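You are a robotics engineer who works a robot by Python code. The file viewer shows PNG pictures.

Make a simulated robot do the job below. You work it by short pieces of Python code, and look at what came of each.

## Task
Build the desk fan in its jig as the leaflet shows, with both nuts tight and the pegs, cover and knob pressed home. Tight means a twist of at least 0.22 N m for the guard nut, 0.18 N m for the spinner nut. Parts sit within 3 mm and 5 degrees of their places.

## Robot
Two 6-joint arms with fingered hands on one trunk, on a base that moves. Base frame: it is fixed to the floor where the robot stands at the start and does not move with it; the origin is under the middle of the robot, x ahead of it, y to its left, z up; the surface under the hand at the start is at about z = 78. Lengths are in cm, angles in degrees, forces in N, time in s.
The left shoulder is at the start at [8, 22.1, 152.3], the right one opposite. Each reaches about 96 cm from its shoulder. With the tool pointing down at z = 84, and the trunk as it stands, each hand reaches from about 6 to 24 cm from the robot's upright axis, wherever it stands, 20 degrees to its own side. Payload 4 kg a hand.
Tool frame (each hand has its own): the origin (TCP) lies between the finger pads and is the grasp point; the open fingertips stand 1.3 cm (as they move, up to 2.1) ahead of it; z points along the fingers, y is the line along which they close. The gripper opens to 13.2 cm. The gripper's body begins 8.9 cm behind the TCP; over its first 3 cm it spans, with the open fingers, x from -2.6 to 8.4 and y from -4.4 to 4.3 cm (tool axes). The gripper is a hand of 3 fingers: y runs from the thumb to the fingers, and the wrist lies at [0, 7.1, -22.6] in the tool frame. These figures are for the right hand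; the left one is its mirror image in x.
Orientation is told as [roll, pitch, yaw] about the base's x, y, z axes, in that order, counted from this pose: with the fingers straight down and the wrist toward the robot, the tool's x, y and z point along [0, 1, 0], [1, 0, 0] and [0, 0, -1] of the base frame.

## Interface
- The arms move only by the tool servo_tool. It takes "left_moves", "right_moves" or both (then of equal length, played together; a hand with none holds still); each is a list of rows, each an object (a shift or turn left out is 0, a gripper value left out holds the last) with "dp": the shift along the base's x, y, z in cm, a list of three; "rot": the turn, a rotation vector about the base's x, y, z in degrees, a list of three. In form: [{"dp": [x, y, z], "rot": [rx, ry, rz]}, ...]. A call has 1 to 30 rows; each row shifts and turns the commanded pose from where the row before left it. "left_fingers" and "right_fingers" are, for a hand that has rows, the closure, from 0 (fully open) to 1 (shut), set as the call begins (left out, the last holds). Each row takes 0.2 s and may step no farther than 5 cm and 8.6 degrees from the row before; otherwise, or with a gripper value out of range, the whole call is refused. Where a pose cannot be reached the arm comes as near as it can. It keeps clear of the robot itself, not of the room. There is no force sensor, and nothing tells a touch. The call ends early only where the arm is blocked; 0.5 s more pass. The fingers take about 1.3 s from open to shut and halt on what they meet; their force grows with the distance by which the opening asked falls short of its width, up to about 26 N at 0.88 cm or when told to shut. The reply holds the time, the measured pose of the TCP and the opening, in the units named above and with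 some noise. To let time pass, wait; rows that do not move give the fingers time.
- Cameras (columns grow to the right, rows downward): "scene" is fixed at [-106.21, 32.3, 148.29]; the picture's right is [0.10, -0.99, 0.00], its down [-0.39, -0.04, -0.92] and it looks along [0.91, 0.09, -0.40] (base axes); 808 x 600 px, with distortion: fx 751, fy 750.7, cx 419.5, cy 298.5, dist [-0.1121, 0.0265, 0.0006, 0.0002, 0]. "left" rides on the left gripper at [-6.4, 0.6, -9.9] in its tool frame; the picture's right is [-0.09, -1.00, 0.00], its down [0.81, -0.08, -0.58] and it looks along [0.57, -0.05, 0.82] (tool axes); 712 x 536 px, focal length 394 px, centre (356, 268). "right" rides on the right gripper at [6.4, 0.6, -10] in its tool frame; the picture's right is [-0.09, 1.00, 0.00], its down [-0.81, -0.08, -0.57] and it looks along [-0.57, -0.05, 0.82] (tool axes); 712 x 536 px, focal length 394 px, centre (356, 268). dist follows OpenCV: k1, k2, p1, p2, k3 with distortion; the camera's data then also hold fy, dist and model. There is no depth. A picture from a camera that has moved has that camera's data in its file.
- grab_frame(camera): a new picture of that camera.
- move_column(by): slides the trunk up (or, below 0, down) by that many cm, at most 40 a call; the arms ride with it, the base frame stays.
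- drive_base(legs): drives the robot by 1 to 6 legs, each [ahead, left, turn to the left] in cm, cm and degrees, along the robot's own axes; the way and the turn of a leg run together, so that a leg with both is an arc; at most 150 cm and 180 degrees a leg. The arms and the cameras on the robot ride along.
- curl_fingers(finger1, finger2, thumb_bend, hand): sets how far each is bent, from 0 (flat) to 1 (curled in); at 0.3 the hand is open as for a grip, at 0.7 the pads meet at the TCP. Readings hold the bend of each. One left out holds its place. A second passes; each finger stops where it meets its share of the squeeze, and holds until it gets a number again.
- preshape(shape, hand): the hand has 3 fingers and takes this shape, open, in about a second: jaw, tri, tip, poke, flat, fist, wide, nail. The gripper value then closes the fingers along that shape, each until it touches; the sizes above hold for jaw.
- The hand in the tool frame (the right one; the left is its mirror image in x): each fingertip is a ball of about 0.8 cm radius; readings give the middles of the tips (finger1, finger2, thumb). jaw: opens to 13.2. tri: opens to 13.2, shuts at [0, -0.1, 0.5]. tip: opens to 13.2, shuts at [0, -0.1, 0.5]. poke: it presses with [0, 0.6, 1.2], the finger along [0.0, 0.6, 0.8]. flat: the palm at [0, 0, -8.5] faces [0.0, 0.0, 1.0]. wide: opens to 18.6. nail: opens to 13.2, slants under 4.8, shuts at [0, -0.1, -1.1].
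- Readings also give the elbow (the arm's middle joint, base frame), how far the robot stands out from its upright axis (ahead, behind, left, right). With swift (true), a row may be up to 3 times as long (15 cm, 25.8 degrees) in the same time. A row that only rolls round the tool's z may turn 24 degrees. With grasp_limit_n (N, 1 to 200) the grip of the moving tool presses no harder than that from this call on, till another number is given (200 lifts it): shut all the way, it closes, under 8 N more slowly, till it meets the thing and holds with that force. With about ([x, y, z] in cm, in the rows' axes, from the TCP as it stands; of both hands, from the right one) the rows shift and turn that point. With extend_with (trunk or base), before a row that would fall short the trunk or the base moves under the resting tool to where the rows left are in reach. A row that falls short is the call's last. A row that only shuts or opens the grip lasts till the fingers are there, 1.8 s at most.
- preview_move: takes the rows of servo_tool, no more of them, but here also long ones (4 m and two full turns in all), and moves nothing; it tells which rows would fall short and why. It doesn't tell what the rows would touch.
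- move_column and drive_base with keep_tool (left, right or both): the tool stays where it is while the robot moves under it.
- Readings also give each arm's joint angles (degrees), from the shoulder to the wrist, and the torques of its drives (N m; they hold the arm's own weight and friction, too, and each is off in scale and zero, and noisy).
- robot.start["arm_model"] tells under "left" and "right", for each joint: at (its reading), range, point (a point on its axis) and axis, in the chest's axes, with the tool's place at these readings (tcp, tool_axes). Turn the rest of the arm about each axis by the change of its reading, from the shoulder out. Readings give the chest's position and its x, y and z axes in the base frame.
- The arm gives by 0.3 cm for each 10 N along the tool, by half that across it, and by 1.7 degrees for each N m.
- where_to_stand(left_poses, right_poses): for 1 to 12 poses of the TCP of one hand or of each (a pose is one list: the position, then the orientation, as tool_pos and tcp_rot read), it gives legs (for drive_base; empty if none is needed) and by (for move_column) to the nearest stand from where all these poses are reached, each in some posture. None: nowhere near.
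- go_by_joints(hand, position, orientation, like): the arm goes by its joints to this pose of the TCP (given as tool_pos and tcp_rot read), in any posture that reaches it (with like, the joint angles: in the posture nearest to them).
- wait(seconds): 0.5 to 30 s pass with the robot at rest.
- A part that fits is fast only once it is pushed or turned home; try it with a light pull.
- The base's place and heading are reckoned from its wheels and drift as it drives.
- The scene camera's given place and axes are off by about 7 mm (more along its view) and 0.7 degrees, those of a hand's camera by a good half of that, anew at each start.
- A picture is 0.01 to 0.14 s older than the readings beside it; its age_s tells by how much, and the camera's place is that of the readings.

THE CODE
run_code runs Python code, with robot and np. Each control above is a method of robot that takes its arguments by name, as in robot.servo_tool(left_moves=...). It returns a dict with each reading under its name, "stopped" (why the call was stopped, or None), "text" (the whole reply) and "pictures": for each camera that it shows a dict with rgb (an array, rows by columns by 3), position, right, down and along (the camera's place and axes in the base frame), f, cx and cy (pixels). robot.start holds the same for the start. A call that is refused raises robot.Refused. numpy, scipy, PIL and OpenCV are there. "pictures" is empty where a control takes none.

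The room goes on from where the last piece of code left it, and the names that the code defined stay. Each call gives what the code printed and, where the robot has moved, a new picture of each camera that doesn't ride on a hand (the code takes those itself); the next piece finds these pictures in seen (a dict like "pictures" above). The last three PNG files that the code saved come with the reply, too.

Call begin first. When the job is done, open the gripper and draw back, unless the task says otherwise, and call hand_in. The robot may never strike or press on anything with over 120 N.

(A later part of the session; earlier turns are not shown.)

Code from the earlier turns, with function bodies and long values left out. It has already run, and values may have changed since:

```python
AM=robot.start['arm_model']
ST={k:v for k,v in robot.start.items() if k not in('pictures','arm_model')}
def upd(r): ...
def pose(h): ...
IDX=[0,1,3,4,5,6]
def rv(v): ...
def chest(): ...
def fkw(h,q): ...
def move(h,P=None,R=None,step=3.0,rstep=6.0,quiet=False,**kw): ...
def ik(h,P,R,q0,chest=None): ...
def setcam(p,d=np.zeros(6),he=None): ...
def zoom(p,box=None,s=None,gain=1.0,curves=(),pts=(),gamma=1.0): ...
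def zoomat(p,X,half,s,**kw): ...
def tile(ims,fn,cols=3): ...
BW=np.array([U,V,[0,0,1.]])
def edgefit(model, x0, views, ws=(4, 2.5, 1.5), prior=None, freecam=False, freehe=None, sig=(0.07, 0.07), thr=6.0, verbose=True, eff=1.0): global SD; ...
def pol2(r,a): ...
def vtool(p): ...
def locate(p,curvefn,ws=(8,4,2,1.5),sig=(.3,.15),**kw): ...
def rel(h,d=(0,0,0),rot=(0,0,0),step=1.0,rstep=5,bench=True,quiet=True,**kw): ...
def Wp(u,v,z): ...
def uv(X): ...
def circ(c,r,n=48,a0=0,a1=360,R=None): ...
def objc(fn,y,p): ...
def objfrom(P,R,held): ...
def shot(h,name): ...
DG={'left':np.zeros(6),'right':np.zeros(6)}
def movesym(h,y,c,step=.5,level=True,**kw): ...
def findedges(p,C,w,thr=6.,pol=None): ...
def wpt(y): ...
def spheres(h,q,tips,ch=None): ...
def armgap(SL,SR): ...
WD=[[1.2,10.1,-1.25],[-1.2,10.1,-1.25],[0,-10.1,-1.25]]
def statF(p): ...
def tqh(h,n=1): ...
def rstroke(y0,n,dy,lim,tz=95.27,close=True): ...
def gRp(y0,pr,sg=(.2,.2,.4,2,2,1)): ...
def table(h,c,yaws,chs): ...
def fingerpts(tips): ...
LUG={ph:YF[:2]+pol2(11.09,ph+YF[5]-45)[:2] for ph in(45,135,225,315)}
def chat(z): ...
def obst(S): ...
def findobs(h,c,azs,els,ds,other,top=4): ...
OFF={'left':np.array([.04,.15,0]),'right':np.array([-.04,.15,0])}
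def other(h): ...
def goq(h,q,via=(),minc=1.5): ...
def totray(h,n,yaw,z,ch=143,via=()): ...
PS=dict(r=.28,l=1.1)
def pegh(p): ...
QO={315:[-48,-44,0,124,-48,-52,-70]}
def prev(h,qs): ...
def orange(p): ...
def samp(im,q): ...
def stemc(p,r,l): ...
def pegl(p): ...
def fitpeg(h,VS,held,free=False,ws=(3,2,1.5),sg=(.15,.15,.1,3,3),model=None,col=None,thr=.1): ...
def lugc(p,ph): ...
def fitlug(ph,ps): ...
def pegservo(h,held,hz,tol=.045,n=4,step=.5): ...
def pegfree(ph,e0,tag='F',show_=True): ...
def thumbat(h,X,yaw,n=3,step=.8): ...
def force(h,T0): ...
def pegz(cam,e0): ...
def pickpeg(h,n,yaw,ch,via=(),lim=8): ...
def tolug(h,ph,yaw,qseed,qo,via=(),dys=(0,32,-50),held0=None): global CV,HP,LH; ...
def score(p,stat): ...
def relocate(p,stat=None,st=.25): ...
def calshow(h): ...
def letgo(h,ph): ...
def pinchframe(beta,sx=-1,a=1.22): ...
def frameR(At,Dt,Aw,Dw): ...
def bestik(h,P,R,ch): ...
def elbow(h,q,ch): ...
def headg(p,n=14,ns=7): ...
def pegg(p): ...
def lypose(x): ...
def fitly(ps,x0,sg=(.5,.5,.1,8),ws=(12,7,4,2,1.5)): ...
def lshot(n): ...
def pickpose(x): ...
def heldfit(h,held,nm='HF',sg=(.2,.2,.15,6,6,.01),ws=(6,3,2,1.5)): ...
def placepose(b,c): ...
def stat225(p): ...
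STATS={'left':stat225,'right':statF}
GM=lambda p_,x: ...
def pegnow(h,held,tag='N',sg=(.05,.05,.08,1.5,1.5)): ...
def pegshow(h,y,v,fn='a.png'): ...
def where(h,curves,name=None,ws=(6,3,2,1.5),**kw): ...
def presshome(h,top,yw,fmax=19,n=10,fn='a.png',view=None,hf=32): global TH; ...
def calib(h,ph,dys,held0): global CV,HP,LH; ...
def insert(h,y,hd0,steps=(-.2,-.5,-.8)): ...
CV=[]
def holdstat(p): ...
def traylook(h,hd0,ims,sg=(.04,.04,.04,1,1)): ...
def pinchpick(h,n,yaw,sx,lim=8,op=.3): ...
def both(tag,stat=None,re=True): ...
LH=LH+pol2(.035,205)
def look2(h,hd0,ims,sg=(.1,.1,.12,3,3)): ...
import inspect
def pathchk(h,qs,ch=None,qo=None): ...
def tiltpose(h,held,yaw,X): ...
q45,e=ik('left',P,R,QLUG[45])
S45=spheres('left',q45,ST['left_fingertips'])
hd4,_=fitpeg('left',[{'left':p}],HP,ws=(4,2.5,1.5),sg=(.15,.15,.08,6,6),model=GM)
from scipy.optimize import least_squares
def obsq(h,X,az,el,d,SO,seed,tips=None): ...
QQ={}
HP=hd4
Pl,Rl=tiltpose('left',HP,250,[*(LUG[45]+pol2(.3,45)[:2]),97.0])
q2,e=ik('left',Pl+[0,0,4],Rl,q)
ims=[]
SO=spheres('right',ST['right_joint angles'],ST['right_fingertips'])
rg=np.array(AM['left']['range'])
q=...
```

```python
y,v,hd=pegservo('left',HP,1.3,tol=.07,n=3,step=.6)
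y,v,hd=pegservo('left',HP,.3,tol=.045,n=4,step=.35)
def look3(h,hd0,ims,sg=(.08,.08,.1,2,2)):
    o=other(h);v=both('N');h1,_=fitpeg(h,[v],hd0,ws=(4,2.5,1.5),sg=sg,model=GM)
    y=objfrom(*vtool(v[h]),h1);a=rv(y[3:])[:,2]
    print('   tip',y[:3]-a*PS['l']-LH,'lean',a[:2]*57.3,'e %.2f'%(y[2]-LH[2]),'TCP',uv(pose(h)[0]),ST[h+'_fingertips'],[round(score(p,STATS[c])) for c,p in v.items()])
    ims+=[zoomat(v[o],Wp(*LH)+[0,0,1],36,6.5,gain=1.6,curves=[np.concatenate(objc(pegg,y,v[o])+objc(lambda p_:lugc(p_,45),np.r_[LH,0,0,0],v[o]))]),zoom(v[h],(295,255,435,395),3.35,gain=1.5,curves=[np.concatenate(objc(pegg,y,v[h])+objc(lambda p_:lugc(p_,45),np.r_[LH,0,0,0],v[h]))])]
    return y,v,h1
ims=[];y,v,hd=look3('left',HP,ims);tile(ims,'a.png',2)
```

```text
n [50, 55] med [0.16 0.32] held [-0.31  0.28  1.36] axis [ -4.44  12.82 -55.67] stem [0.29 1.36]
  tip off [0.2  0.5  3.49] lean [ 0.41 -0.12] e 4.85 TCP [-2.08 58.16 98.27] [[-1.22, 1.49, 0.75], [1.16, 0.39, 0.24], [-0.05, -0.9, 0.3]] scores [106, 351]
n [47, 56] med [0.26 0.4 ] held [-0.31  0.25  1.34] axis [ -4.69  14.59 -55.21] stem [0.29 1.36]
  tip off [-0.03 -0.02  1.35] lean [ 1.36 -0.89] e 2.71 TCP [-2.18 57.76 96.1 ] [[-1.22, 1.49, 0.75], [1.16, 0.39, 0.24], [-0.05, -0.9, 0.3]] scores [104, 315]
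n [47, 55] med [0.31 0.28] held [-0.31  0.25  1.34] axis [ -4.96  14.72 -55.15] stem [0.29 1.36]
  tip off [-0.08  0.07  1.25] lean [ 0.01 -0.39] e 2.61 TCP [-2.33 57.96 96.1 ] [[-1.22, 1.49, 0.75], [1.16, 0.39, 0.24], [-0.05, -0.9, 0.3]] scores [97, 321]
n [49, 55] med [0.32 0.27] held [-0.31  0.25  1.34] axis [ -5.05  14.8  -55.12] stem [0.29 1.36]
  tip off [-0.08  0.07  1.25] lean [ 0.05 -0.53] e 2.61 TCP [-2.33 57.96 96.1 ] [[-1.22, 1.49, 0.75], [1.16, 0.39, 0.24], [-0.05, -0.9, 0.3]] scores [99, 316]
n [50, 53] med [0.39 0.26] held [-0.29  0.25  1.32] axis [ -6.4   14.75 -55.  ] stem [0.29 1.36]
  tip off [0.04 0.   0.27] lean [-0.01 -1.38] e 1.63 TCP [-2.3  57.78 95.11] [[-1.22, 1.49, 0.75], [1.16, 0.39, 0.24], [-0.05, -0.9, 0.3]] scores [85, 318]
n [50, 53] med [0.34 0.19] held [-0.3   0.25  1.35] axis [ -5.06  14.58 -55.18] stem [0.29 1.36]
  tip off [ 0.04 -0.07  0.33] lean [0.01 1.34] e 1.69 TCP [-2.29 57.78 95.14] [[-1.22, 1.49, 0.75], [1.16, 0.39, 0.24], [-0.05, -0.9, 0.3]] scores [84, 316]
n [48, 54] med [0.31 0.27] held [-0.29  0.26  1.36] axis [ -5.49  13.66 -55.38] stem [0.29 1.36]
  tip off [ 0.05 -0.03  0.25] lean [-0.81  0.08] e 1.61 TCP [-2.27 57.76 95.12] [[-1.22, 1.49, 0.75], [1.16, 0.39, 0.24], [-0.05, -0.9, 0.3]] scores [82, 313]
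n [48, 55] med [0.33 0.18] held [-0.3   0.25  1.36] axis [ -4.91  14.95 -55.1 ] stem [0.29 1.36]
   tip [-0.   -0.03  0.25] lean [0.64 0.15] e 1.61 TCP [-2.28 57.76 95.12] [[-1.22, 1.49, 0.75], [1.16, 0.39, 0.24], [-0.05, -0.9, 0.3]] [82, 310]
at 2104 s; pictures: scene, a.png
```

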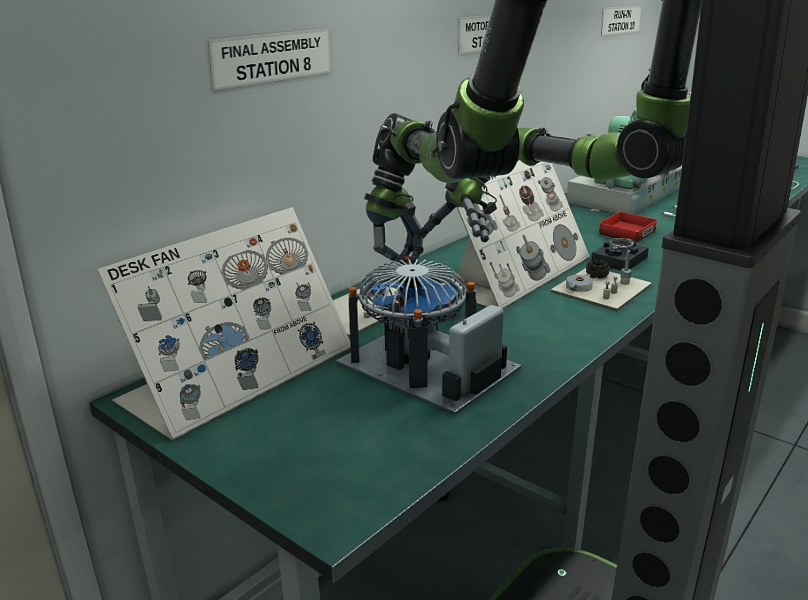

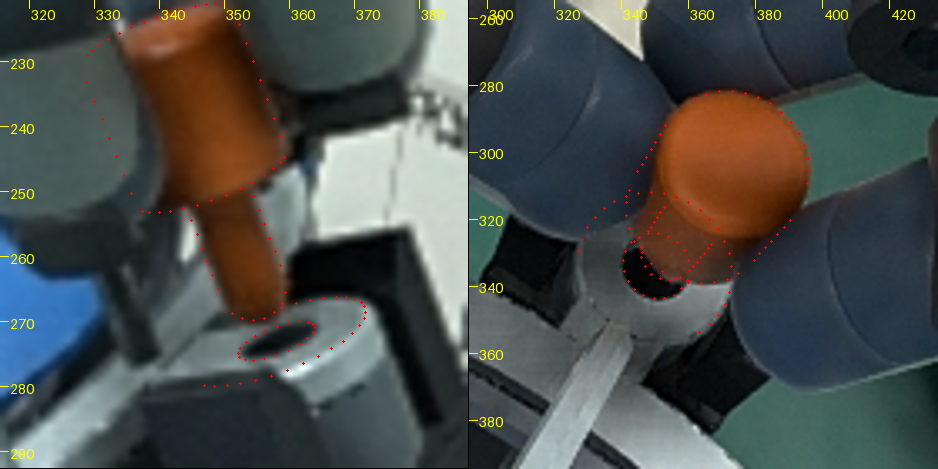

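```python
ims=[];h='left';hd0=hd
for i,dz in enumerate((.42,.28,.25)):
    rel(h,(0,0,-dz),step=.14)
    y,v,h1=look3(h,hd0,ims)
    a=rv(y[3:])[:,2]
    if np.hypot(*a[:2])*57.3>4.5 or abs(h1[0][2]-hd0[0][2])>.12: print('stop');break
tile(ims,'a.png',4)
```

```text
left d [-0.05  0.37  0.05 -0.13 -0.1  -0.21] [57, 23, 79, 29, 79, 24, 26, 57, 21, 25]
n [48, 55] med [0.33 0.28] held [-0.3   0.26  1.35] axis [ -5.39  14.31 -55.22] stem [0.29 1.36]
   tip [-0.01  0.04 -0.11] lean [-0.16 -0.09] e 1.25 TCP [-2.32 57.85 94.59] [[-1.22, 1.49, 0.75], [1.16, 0.39, 0.24], [-0.05, -0.9, 0.3]] [79, 321]
n [42, 47] med [0.22 0.14] held [-0.31  0.3   1.29] axis [ -5.56  21.95 -52.64] stem [0.29 1.36]
   tip [-0.21  0.09 -0.33] lean [ 7.26 -3.16] e 1.02 TCP [-2.36 57.85 94.44] [[-1.22, 1.49, 0.75], [1.16, 0.39, 0.24], [-0.04, -0.94, 0.22]] [75, 311]
stop
at 2108 s; pictures: scene, a.png
```

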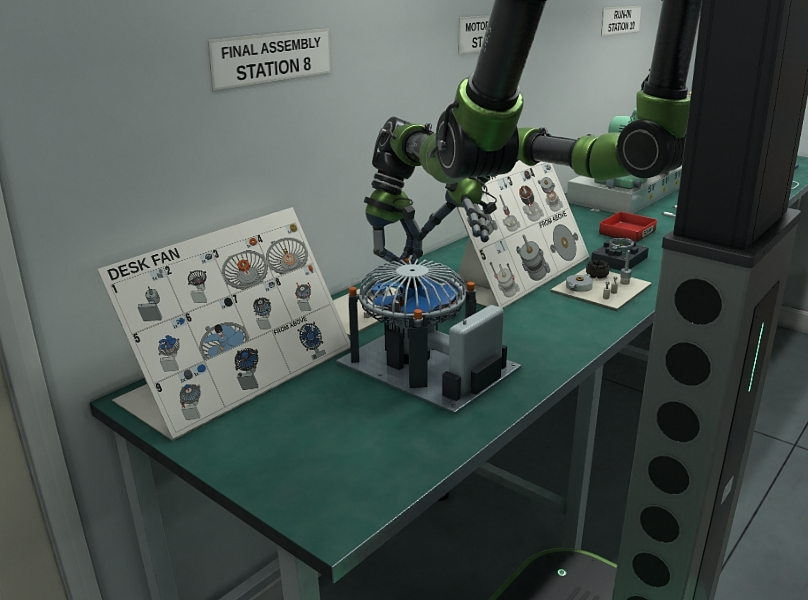

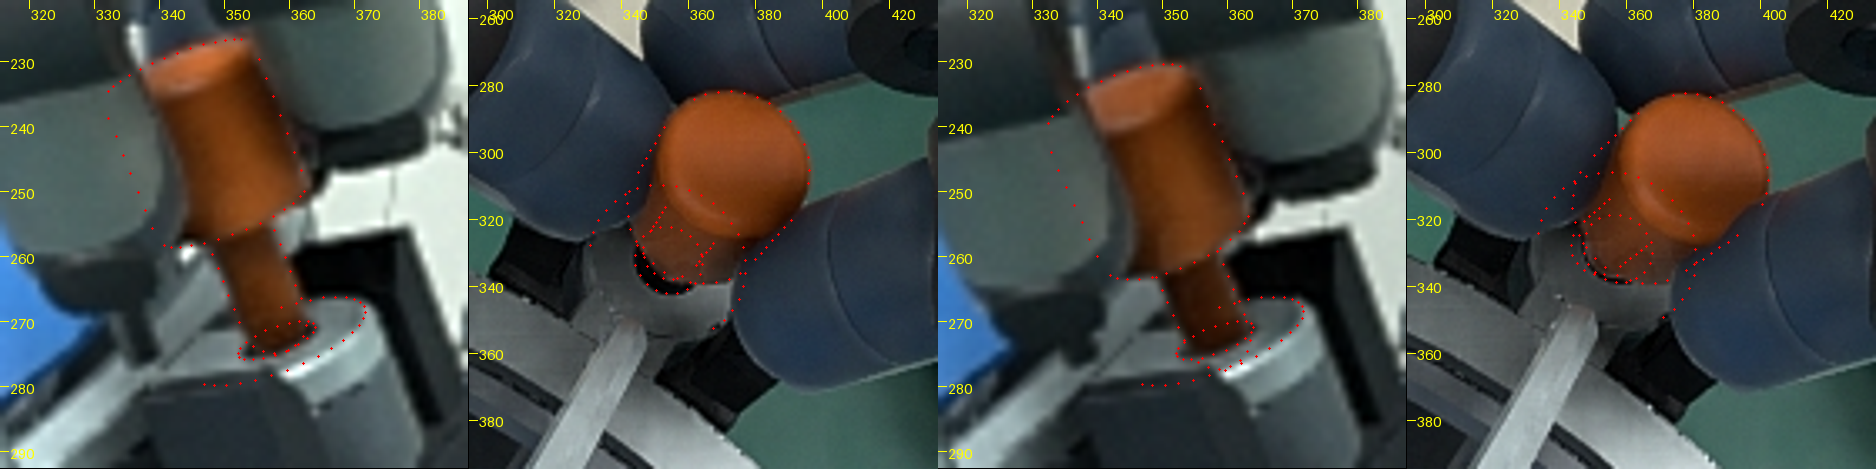

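```python
rel('left',(0,0,.6),step=.15)
ims=[];y,v,h1=look3('left',h1,ims,sg=(.1,.1,.12,5,5))
for vv in CV: ims.append(zoomat(vv['left'],Wp(*LH),18,13,gain=2.5,curves=[np.concatenate([circ([*LH[:2],LH[2]-.3],.3,12),circ(LH,.36,16)])]))
ims.append(zoomat(CV[0]['right'],Wp(*LH),18,13,gain=2))
tile(ims,'a.png',3)
```

```text
n [44, 52] med [0.15 0.35] held [-0.31  0.38  1.36] axis [ -5.18  17.21 -54.41] stem [0.29 1.36]
   tip [-0.07 -0.06  0.19] lean [ 2.77 -0.92] e 1.55 TCP [-2.43 57.75 94.82] [[-1.22, 1.49, 0.75], [1.16, 0.39, 0.24], [-0.04, -0.94, 0.22]] [80, 317]
at 2110 s; pictures: scene, a.png
```

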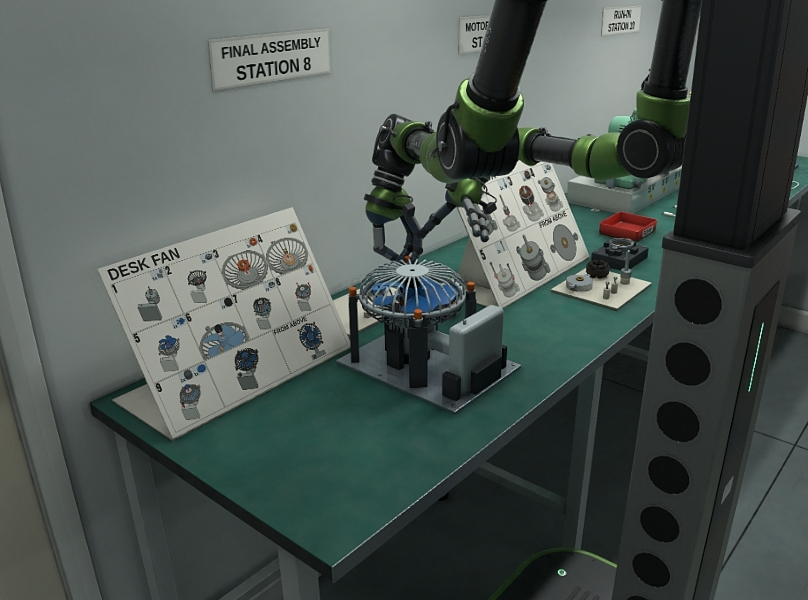

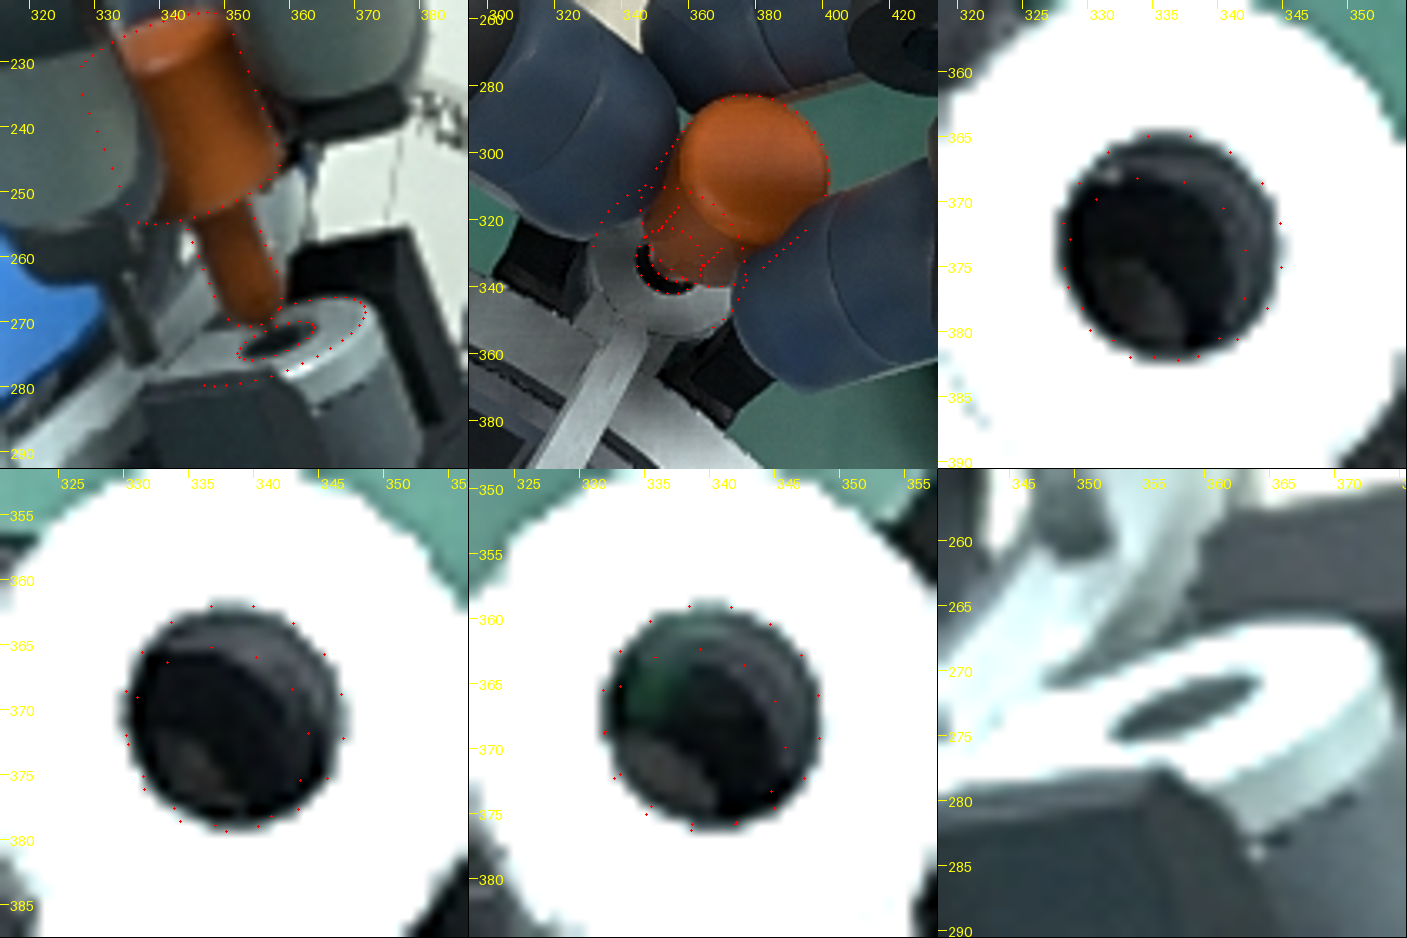

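```python
HP=h1
rel('left',(.2,.3,3.8),step=.6)
SO=spheres('right',ST['right_joint angles'],ST['right_fingertips'])
ok=True
for yaw in(250,215,180):
    P,R=tiltpose('left',HP,yaw,[*LUG[45],97.6]);q,e=ik('left',P,R,q45);S=spheres('left',q,ST['left_fingertips'])
    print(yaw,q.round(),round(e,2),np.minimum(q-rg[:,0],rg[:,1]-q)[IDX].min().round(),round(armgap(S,SO),1),round(obst(S),1));ok&=e<.05 and armgap(S,SO)>3 and obst(S)>1.5
OFF['left']=np.array([-.31,.38,1.36])
LASTS={}
if ok: calib('left',45,(0,-35,-35),HP)
```

```text
250 [ -29.   22.    0.   71.  -22. -101.  -86.] 0.0 14.0 8.4 3.0
215 [ -31.   22.    0.   71.  -22.  -88. -117.] 0.0 27.0 8.7 2.5
180 [ -32.   21.    0.   72.  -16.  -77. -149.] 0.0 23.0 8.5 2.2
right d [ 0.19  0.01 -0.02 -0.08 -0.12 -0.05] [352, 349, 351, 349, 350, 350, 350, 202, 349, 247]
left d [ 0.04  0.25 -0.   -0.1   0.11 -0.23] [108, 108, 35, 108, 108, 108, 35, 107, 20, 108]
[[109, 349], [114, 348], [163, 356]]
n [48, 53, 44, 47, 45, 36] med [0.19 0.36 0.22 0.28 0.24 0.27] held [-0.33  0.38  1.33] axis [ -5.36  17.15 -54.41] stem [0.29 1.36]
n [44, 44, 44, 44, 44, 44] med [0.13 0.22 0.17 0.23 0.19 0.22]
lug [-1.95 57.47 92.26] [ 0.01  0.01 -0.  ]
at 2122 s; pictures: scene, a.png
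```

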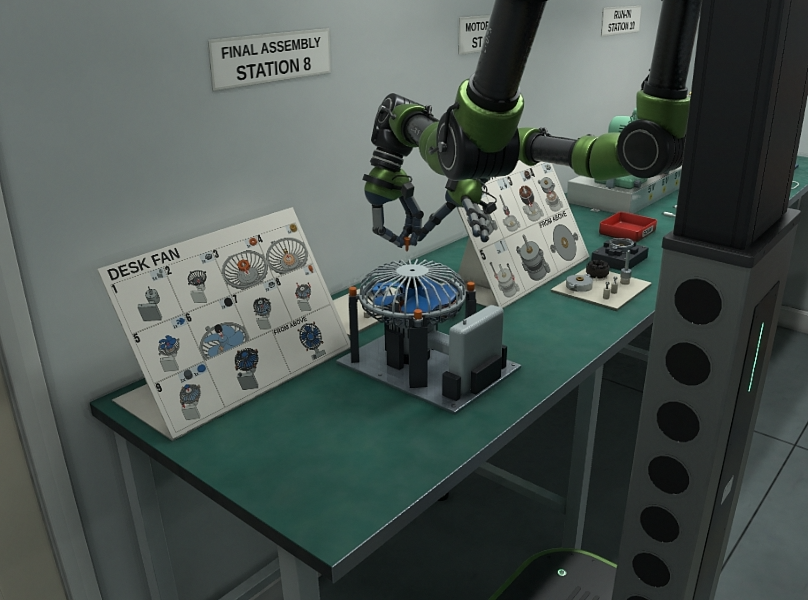

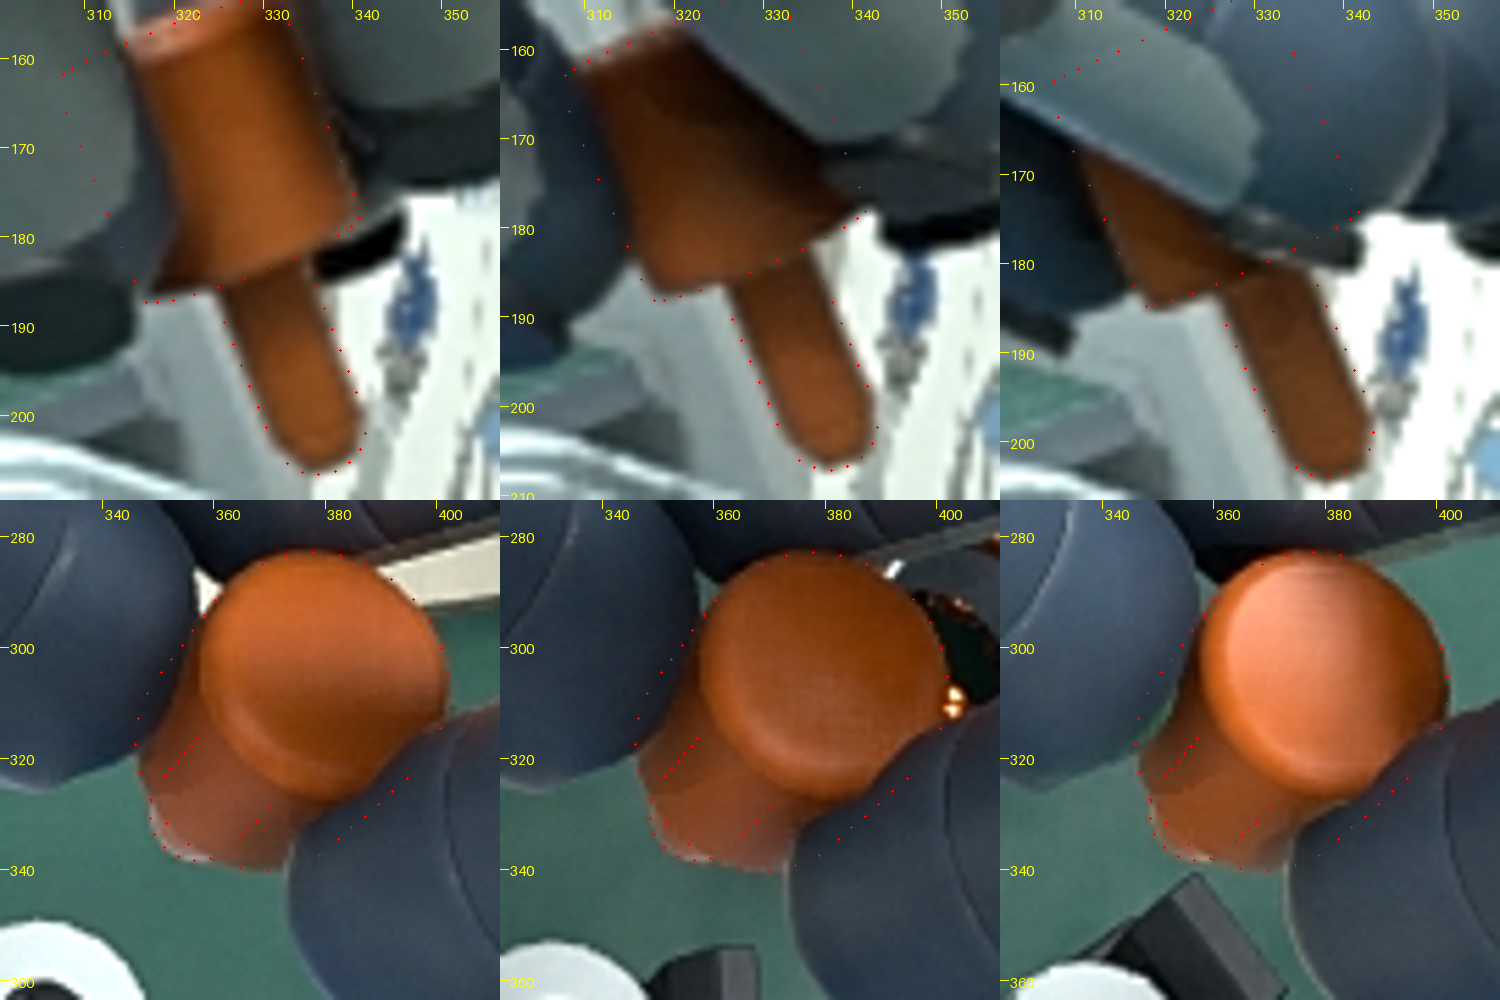

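```python
def pegservo2(h,held,hz,tol=.045,n=4,step=.5,lev=1):
    for i in range(n):
        v=both('N');h1,_=fitpeg(h,[v],held,ws=(3,2,1.5),sg=(.03,.03,.05,.5,.5),model=GM)
        y=objfrom(*vtool(v[h]),h1);a=rv(y[3:])[:,2];e=y[:3]-a*PS['l']-LH-[0,0,hz]
        print('  tip err',e,'lean',a[:2]*57.3,[round(score(p,STATS[c])) for c,p in v.items()],DG[h])
        if np.hypot(*e[:2])<tol and abs(e[2])<.12 and np.hypot(*a[:2])<.02 or i==n-1: break
        if np.hypot(*a[:2])>.02: movesym(h,y,LH+[0,0,hz+PS['l']],step=step,rstep=2)
        else: rel(h,-e,step=step)
    return y,v,h1
y,v,hd=pegservo2('left',HP,1.2,tol=.07,n=3,step=.6)
y,v,hd=pegservo2('left',HP,.22,tol=.04,n=4,step=.3)
def lugshow(h,v,y,ph=45):
    o=other(h)
    return [zoomat(v[o],Wp(*LH)+[0,0,.8],28,8.5,gain=1.6,curves=[np.concatenate(objc(pegg,y,v[o])+objc(lambda p_:lugc(p_,ph),np.r_[LH,0,0,0],v[o]))]),zoomat(v[h],Wp(*LH)+[0,0,.6],45,5.3,gain=2,curves=[np.concatenate(objc(pegg,y,v[h])+objc(lambda p_:lugc(p_,ph),np.r_[LH,0,0,0],v[h]))])]
tile(lugshow('left',v,y),'a.png',2)
```

```text
left d [ 0.03  0.14  0.05 -0.15  0.08 -0.25] [110, 110, 110, 110, 58, 110, 110, 110, 110, 110]
n [45, 54] med [0.19 0.43] held [-0.33  0.39  1.31] axis [ -5.51  17.   -54.44] stem [0.29 1.36]
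  tip err [0.17 0.27 2.83] lean [ 2.23 -1.03] [110, 347] [ 0.03  0.14  0.05 -0.15  0.08 -0.25]
n [44, 54] med [0.15 0.54] held [-0.32  0.39  1.34] axis [ -5.08  16.87 -54.52] stem [0.29 1.36]
  tip err [ 0.02 -0.01 -0.01] lean [0.08 0.24] [92, 319] [ 0.04  0.26  0.02 -0.12 -0.   -0.25]
n [45, 53] med [0.15 0.53] held [-0.31  0.39  1.34] axis [ -5.61  17.01 -54.43] stem [0.29 1.36]
  tip err [0.05 0.01 0.99] lean [ 0.06 -0.33] [93, 322] [ 0.05  0.25  0.03 -0.09  0.01 -0.23]
left d [ 0.06  0.4   0.03 -0.02 -0.09 -0.24] [50, 28, 78, 19, 78, 24, 16, 21, 20, 29]
n [45, 53] med [0.19 0.26] held [-0.32  0.39  1.33] axis [ -5.42  17.04 -54.44] stem [0.29 1.36]
  tip err [ 0.01  0.01 -0.03] lean [ 0.05 -0.17] [78, 321] [ 0.06  0.4   0.03 -0.02 -0.09 -0.24]
at 2129 s; pictures: scene, a.png
```

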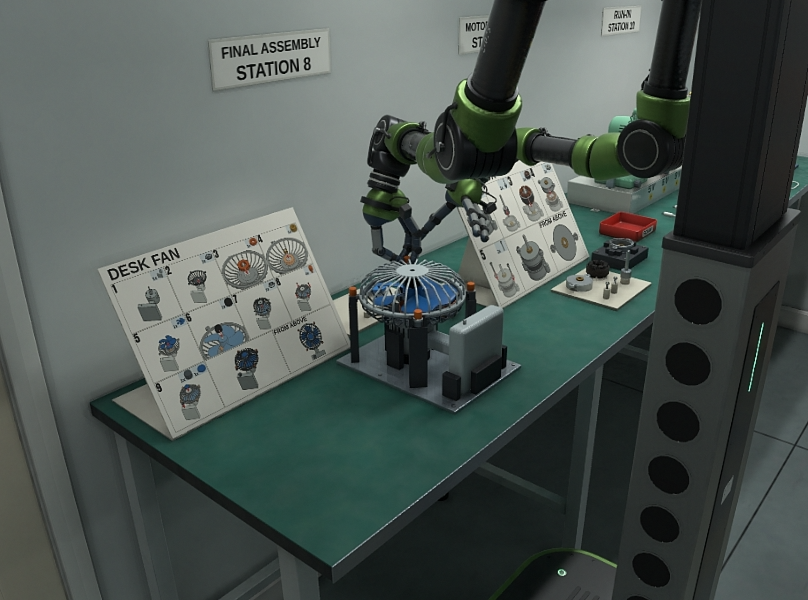

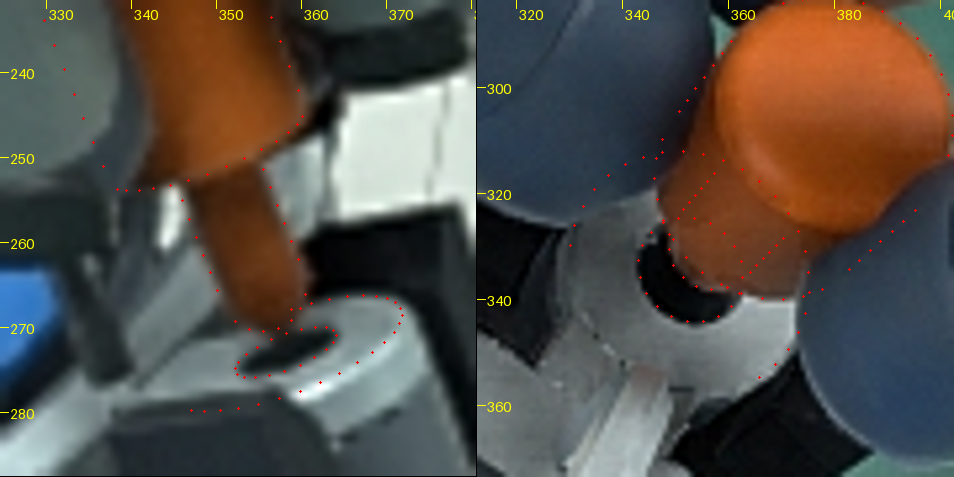

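```python
ims=[];h='left';hd0=hd;LASTS={}
def look4(h,hd0,ims,sg=(.08,.08,.1,2.5,2.5)):
    o=other(h);v=both('N');h1,_=fitpeg(h,[v],hd0,ws=(4,2.5,1.5),sg=sg,model=GM)
    y=objfrom(*vtool(v[h]),h1);a=rv(y[3:])[:,2]
    print('   tip',y[:3]-a*PS['l']-LH,'base',y[:2]-LH[:2],'lean',a[:2]*57.3,'e %.2f'%(y[2]-LH[2]),'TCP',uv(pose(h)[0]),ST[h+'_fingertips'],[round(score(p,STATS[c])) for c,p in v.items()],DG[h])
    ims+=lugshow(h,v,y);return y,v,h1
for i,dz in enumerate((.3,.2,.2,.2)):
    rel(h,(0,0,-dz),step=.1)
    y,v,h1=look4(h,hd0,ims)
    a=rv(y[3:])[:,2]
    if np.hypot(*a[:2])*57.3>3.5 or abs(h1[0][2]-hd0[0][2])>.12 or y[2]-LH[2]<.72: print('stop');break
tile(ims,'a.png',4)
```

```text
n [47, 53] med [0.25 0.31] held [-0.27  0.39  1.43] axis [ -4.87  17.53 -54.34] stem [0.29 1.36]
   tip [-0.05  0.06 -0.07] base [-0.04  0.07] lean [0.5  0.31] e 1.29 TCP [-2.41 57.99 94.65] [[-1.22, 1.49, 0.75], [1.16, 0.39, 0.24], [-0.04, -0.94, 0.22]] [62, 322] [ 0.03  0.3   0.16 -0.25 -0.27 -0.14]
left d [-0.11  0.12  0.07 -0.07 -0.2  -0.17] [41, 40, 20, 69, 28, 69, 25, 69, 26, 69]
n [44, 50] med [0.22 0.31] held [-0.31  0.36  1.32] axis [ -5.4   18.75 -53.88] stem [0.29 1.36]
   tip [-0.05  0.05 -0.24] base [-0.    0.03] lean [ 1.81 -0.78] e 1.12 TCP [-2.44 57.94 94.39] [[-1.22, 1.49, 0.75], [1.16, 0.39, 0.24], [-0.04, -0.94, 0.22]] [69, 320] [-0.11  0.12  0.07 -0.07 -0.2  -0.17]
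left d [-0.1   0.29  0.06 -0.12 -0.01 -0.24] [54, 29, 64, 27, 64, 27, 29, 48, 23, 29]
n [46, 45] med [0.19 0.35] held [-0.34  0.4   1.26] axis [ -4.39  17.98 -54.23] stem [0.29 1.36]
   tip [-0.07  0.07 -0.36] base [-0.03  0.08] lean [1.48 0.57] e 1.00 TCP [-2.36 57.88 94.24] [[-1.22, 1.49, 0.75], [1.16, 0.39, 0.24], [-0.04, -0.94, 0.22]] [64, 323] [-0.1   0.29  0.06 -0.12 -0.01 -0.24]
n [43, 45] med [0.18 0.46] held [-0.29  0.44  1.29] axis [ -1.77  19.36 -53.9 ] stem [0.29 1.36]
   tip [-0.1   0.03 -0.44] base [-0.02  0.09] lean [3.41 2.59] e 0.92 TCP [-2.57 58.01 94.07] [[-1.22, 1.49, 0.75], [1.16, 0.39, 0.24], [-0.02, -0.77, 0.28]] [58, 319] [-0.1   0.21  0.12 -0.4  -0.15 -0.12]
stop
at 2136 s; pictures: scene, a.png
```

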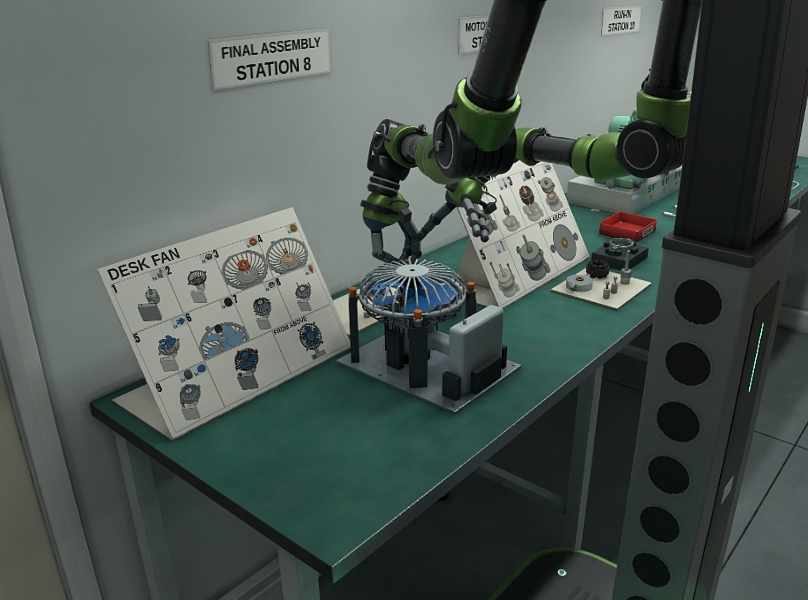

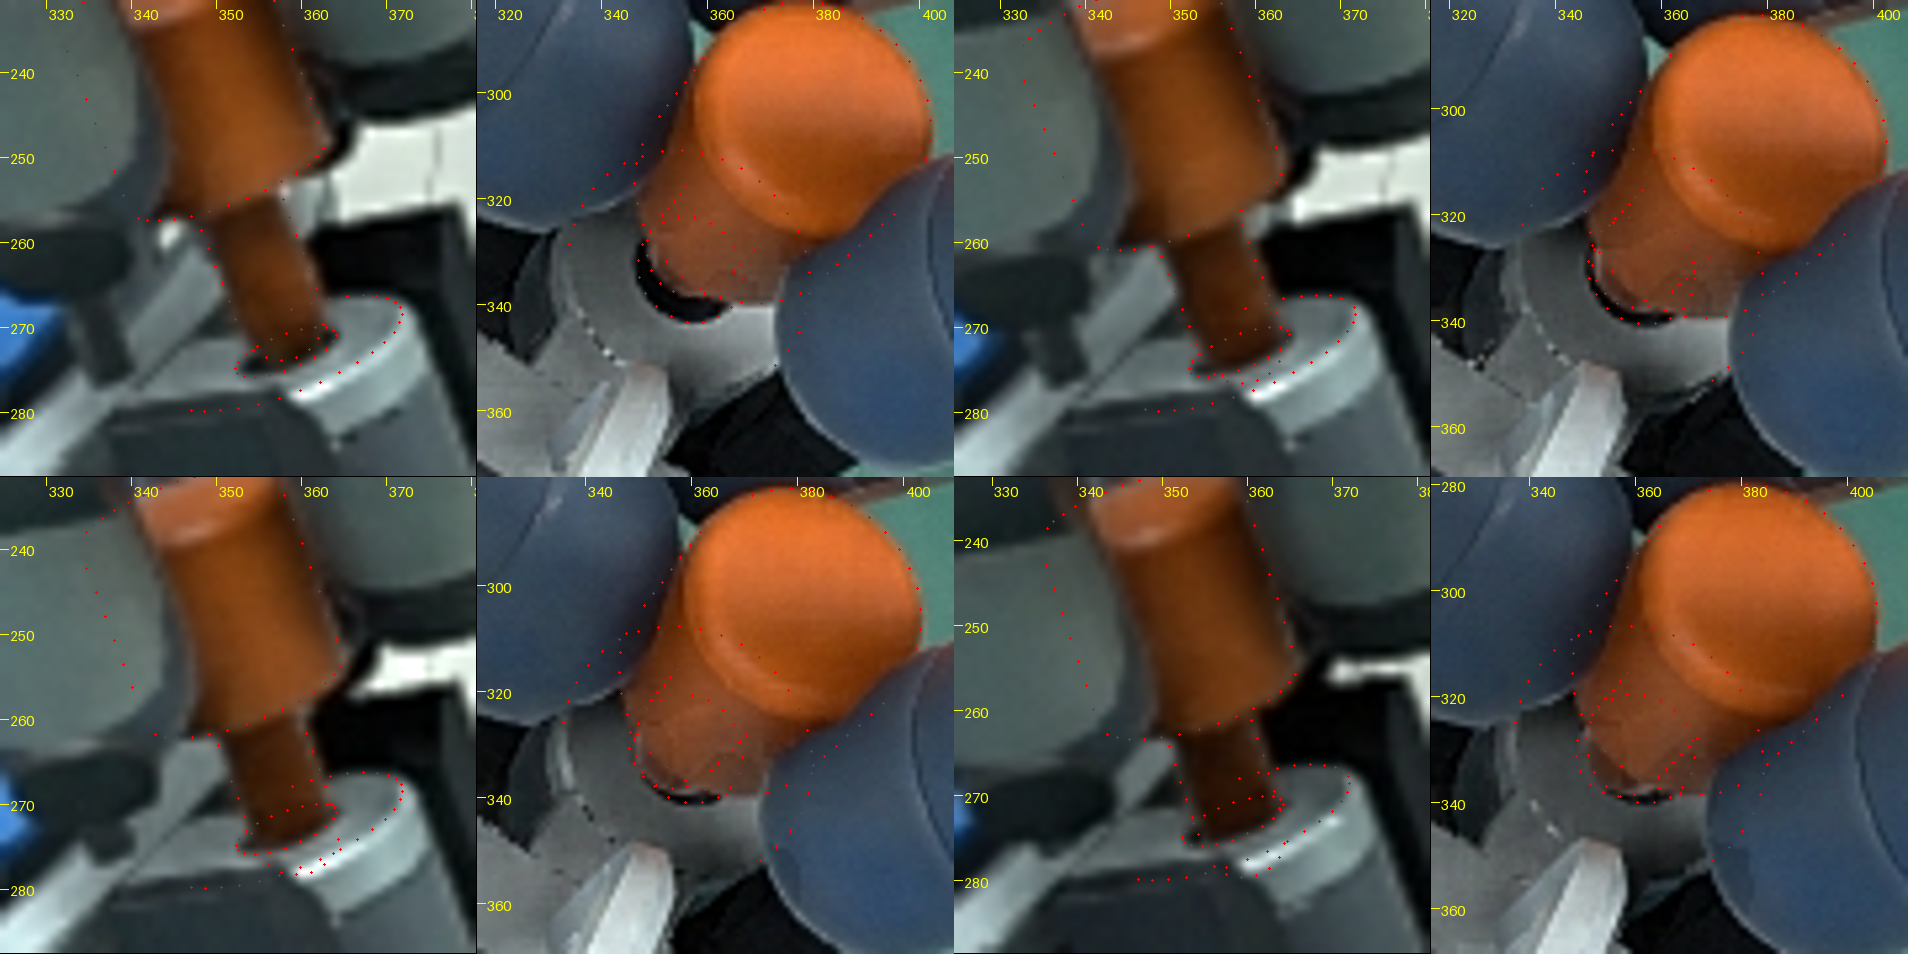

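```python
ims=[]
rel('left',(-.10,-.10,0),step=.05)
y,v,h2=look4('left',h1,ims)
tile(ims,'a.png',2)
```

```text
n [43, 45] med [0.22 0.22] held [-0.21  0.38  1.28] axis [ -6.25  22.87 -52.17] stem [0.29 1.36]
   tip [-0.16  0.07 -0.44] base [-0.02 -0.01] lean [ 5.75 -3.22] e 0.91 TCP [-2.59 57.88 94.02] [[-1.22, 1.49, 0.75], [1.16, 0.39, 0.24], [-0.02, -0.77, 0.28]] [50, 312] [-0.01  0.25  0.28 -0.03 -0.02 -0.43]
at 2138 s; pictures: scene, a.png
```

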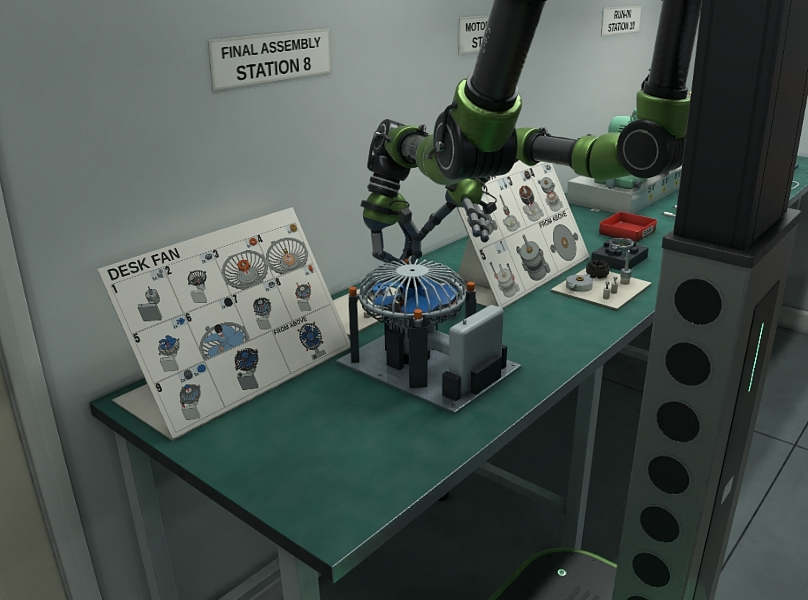

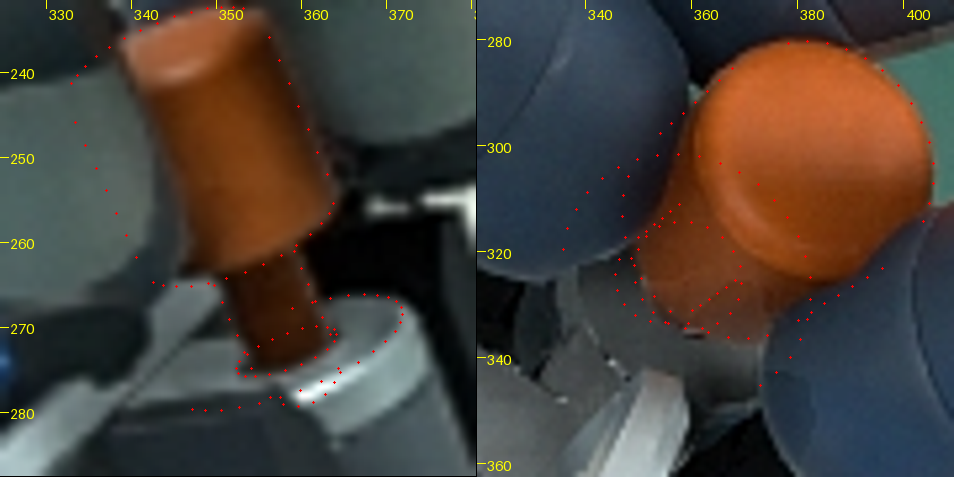

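```python
def reloc2(p,stat=statF,n=14,base=None):
    res=[];rng=np.random.default_rng(1);b=p['d'].copy() if base is None else np.array(base,float)
    for i in range(n):
        p['d']=b+np.r_[rng.normal(0,.09,3),rng.normal(0,.1,3)]*(i>0);setcam(p,p['d']);locate(p,stat,ws=(4,2.5,1.5),verbose=False);res.append((score(p,stat),p['d'].copy()))
    s,d=max(res,key=lambda t:t[0]);p['d']=d;setcam(p,d);DG[p['h']]=d.copy();return s
def look5(h,hd0,ims,base,sg=(.1,.1,.12,3,3)):
    o=other(h);LASTS.clear();v=both('N');reloc2(v[h],base=base)
    h1,_=fitpeg(h,[v],hd0,ws=(4,2.5,1.5),sg=sg,model=GM)
    y=objfrom(*vtool(v[h]),h1);a=rv(y[3:])[:,2]
    print('   tip',y[:3]-a*PS['l']-LH,'base',y[:2]-LH[:2],'lean',a[:2]*57.3,'e %.2f'%(y[2]-LH[2]),'TCP',uv(pose(h)[0]),ST[h+'_fingertips'],[round(score(p,STATS[c])) for c,p in v.items()],DG[h])
    ims+=lugshow(h,v,y);return y,v,h1
B0=[-.05,.28,.05,-.1,-.05,-.22]
ims=[];y,v,h2=look5('left',h2,ims,B0)
rel('left',pol2(.16,155),step=.05)
y,v,h3=look5('left',h2,ims,B0)
tile(ims,'a.png',4)
```

```text
n [47, 45] med [0.36 0.23] held [-0.26  0.37  1.2 ] axis [ -6.85  23.5  -51.81] stem [0.29 1.36]
   tip [-0.24  0.13 -0.46] base [-0.1   0.04] lean [ 6.04 -4.  ] e 0.89 TCP [-2.59 57.87 94.02] [[-1.22, 1.49, 0.75], [1.16, 0.39, 0.24], [-0.02, -0.77, 0.28]] [63, 317] [-0.    0.33  0.17 -0.16 -0.14 -0.25]
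n [46, 47] med [0.41 0.26] held [-0.21  0.42  1.19] axis [ -9.43  20.58 -52.64] stem [0.29 1.36]
   tip [-0.23  0.18 -0.46] base [-0.18  0.05] lean [ 2.36 -5.31] e 0.89 TCP [-2.59 57.73 94.18] [[-1.17, 1.09, 0.67], [1.16, 0.39, 0.24], [0.03, -0.76, 0.33]] [66, 320] [-0.02  0.26  0.   -0.14 -0.08 -0.19]
at 2141 s; pictures: scene, a.png
```

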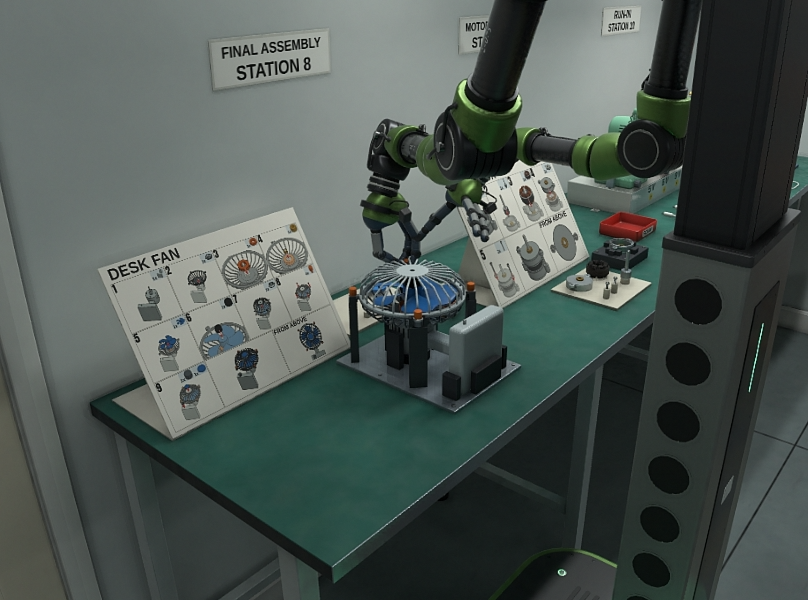

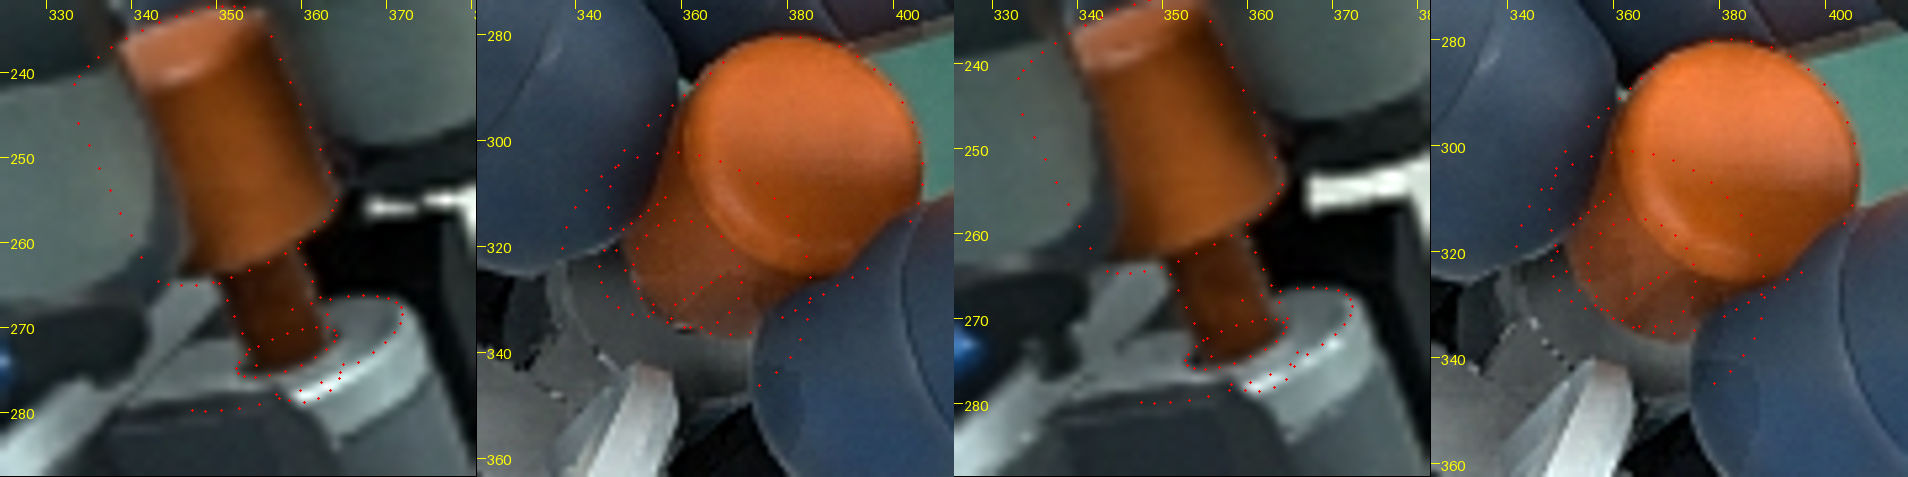

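```python
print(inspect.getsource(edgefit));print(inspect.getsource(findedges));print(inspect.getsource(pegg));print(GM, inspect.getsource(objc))
for vv in (CV[0],v):
    hh,_=fitpeg('left',[{'left':vv['left']}],HP,ws=(8,5,3,2,1.5),sg=(.3,.3,.3,10,10),model=GM)
    y_=objfrom(*vtool(vv['left']),hh);print('  lean',rv(y_[3:])[:2,2]*57.3,y_[:3]-LH)
p=v['left'];tile([zoom(p,(156,180,556,536),3.5,gain=1.8,curves=[np.concatenate(statF(p))])],'a.png',1)
```

```text
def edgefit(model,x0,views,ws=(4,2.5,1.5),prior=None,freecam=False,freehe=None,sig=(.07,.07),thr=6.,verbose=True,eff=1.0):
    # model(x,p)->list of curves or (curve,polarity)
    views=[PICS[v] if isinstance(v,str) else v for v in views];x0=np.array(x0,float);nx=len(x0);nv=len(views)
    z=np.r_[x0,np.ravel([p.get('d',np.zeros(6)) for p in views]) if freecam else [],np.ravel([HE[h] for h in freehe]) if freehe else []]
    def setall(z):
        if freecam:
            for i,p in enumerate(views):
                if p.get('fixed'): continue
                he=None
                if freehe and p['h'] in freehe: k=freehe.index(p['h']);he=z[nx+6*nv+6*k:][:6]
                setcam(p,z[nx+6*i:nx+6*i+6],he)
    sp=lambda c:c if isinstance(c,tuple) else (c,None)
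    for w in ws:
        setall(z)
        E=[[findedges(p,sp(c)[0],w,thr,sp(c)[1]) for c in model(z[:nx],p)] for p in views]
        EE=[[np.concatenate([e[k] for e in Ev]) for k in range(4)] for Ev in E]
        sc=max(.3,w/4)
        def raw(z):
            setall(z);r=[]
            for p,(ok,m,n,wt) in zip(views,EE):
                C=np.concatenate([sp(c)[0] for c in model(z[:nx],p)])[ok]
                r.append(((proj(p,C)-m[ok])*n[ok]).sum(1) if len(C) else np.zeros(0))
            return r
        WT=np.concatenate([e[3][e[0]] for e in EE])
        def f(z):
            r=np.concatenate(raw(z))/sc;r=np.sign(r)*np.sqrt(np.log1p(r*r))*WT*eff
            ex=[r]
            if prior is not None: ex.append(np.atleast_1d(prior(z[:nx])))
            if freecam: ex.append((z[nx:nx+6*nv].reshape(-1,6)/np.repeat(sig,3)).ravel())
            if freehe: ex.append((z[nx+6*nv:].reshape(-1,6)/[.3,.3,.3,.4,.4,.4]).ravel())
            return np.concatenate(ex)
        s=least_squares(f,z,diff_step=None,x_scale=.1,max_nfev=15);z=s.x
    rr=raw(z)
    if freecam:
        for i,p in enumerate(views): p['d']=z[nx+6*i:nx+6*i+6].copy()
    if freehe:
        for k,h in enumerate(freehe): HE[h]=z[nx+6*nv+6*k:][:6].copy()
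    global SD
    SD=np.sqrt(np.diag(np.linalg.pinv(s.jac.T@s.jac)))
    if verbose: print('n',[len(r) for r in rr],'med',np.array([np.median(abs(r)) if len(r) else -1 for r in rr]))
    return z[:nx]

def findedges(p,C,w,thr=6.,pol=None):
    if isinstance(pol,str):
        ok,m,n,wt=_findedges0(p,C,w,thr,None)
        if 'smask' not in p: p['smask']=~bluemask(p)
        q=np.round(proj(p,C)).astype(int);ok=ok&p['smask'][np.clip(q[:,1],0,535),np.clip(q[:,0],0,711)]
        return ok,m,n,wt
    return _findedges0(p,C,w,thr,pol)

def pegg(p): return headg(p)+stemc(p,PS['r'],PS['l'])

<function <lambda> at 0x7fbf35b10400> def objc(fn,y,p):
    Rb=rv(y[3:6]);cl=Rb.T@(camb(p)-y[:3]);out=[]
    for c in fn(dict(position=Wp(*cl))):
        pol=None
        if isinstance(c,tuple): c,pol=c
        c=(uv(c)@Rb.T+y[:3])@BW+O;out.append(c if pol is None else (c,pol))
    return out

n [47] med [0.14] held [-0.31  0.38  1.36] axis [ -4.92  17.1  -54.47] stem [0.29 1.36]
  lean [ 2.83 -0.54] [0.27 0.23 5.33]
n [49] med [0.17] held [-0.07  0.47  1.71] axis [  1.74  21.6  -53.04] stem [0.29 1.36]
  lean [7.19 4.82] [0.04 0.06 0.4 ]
at 2141 s; pictures: a.png
```

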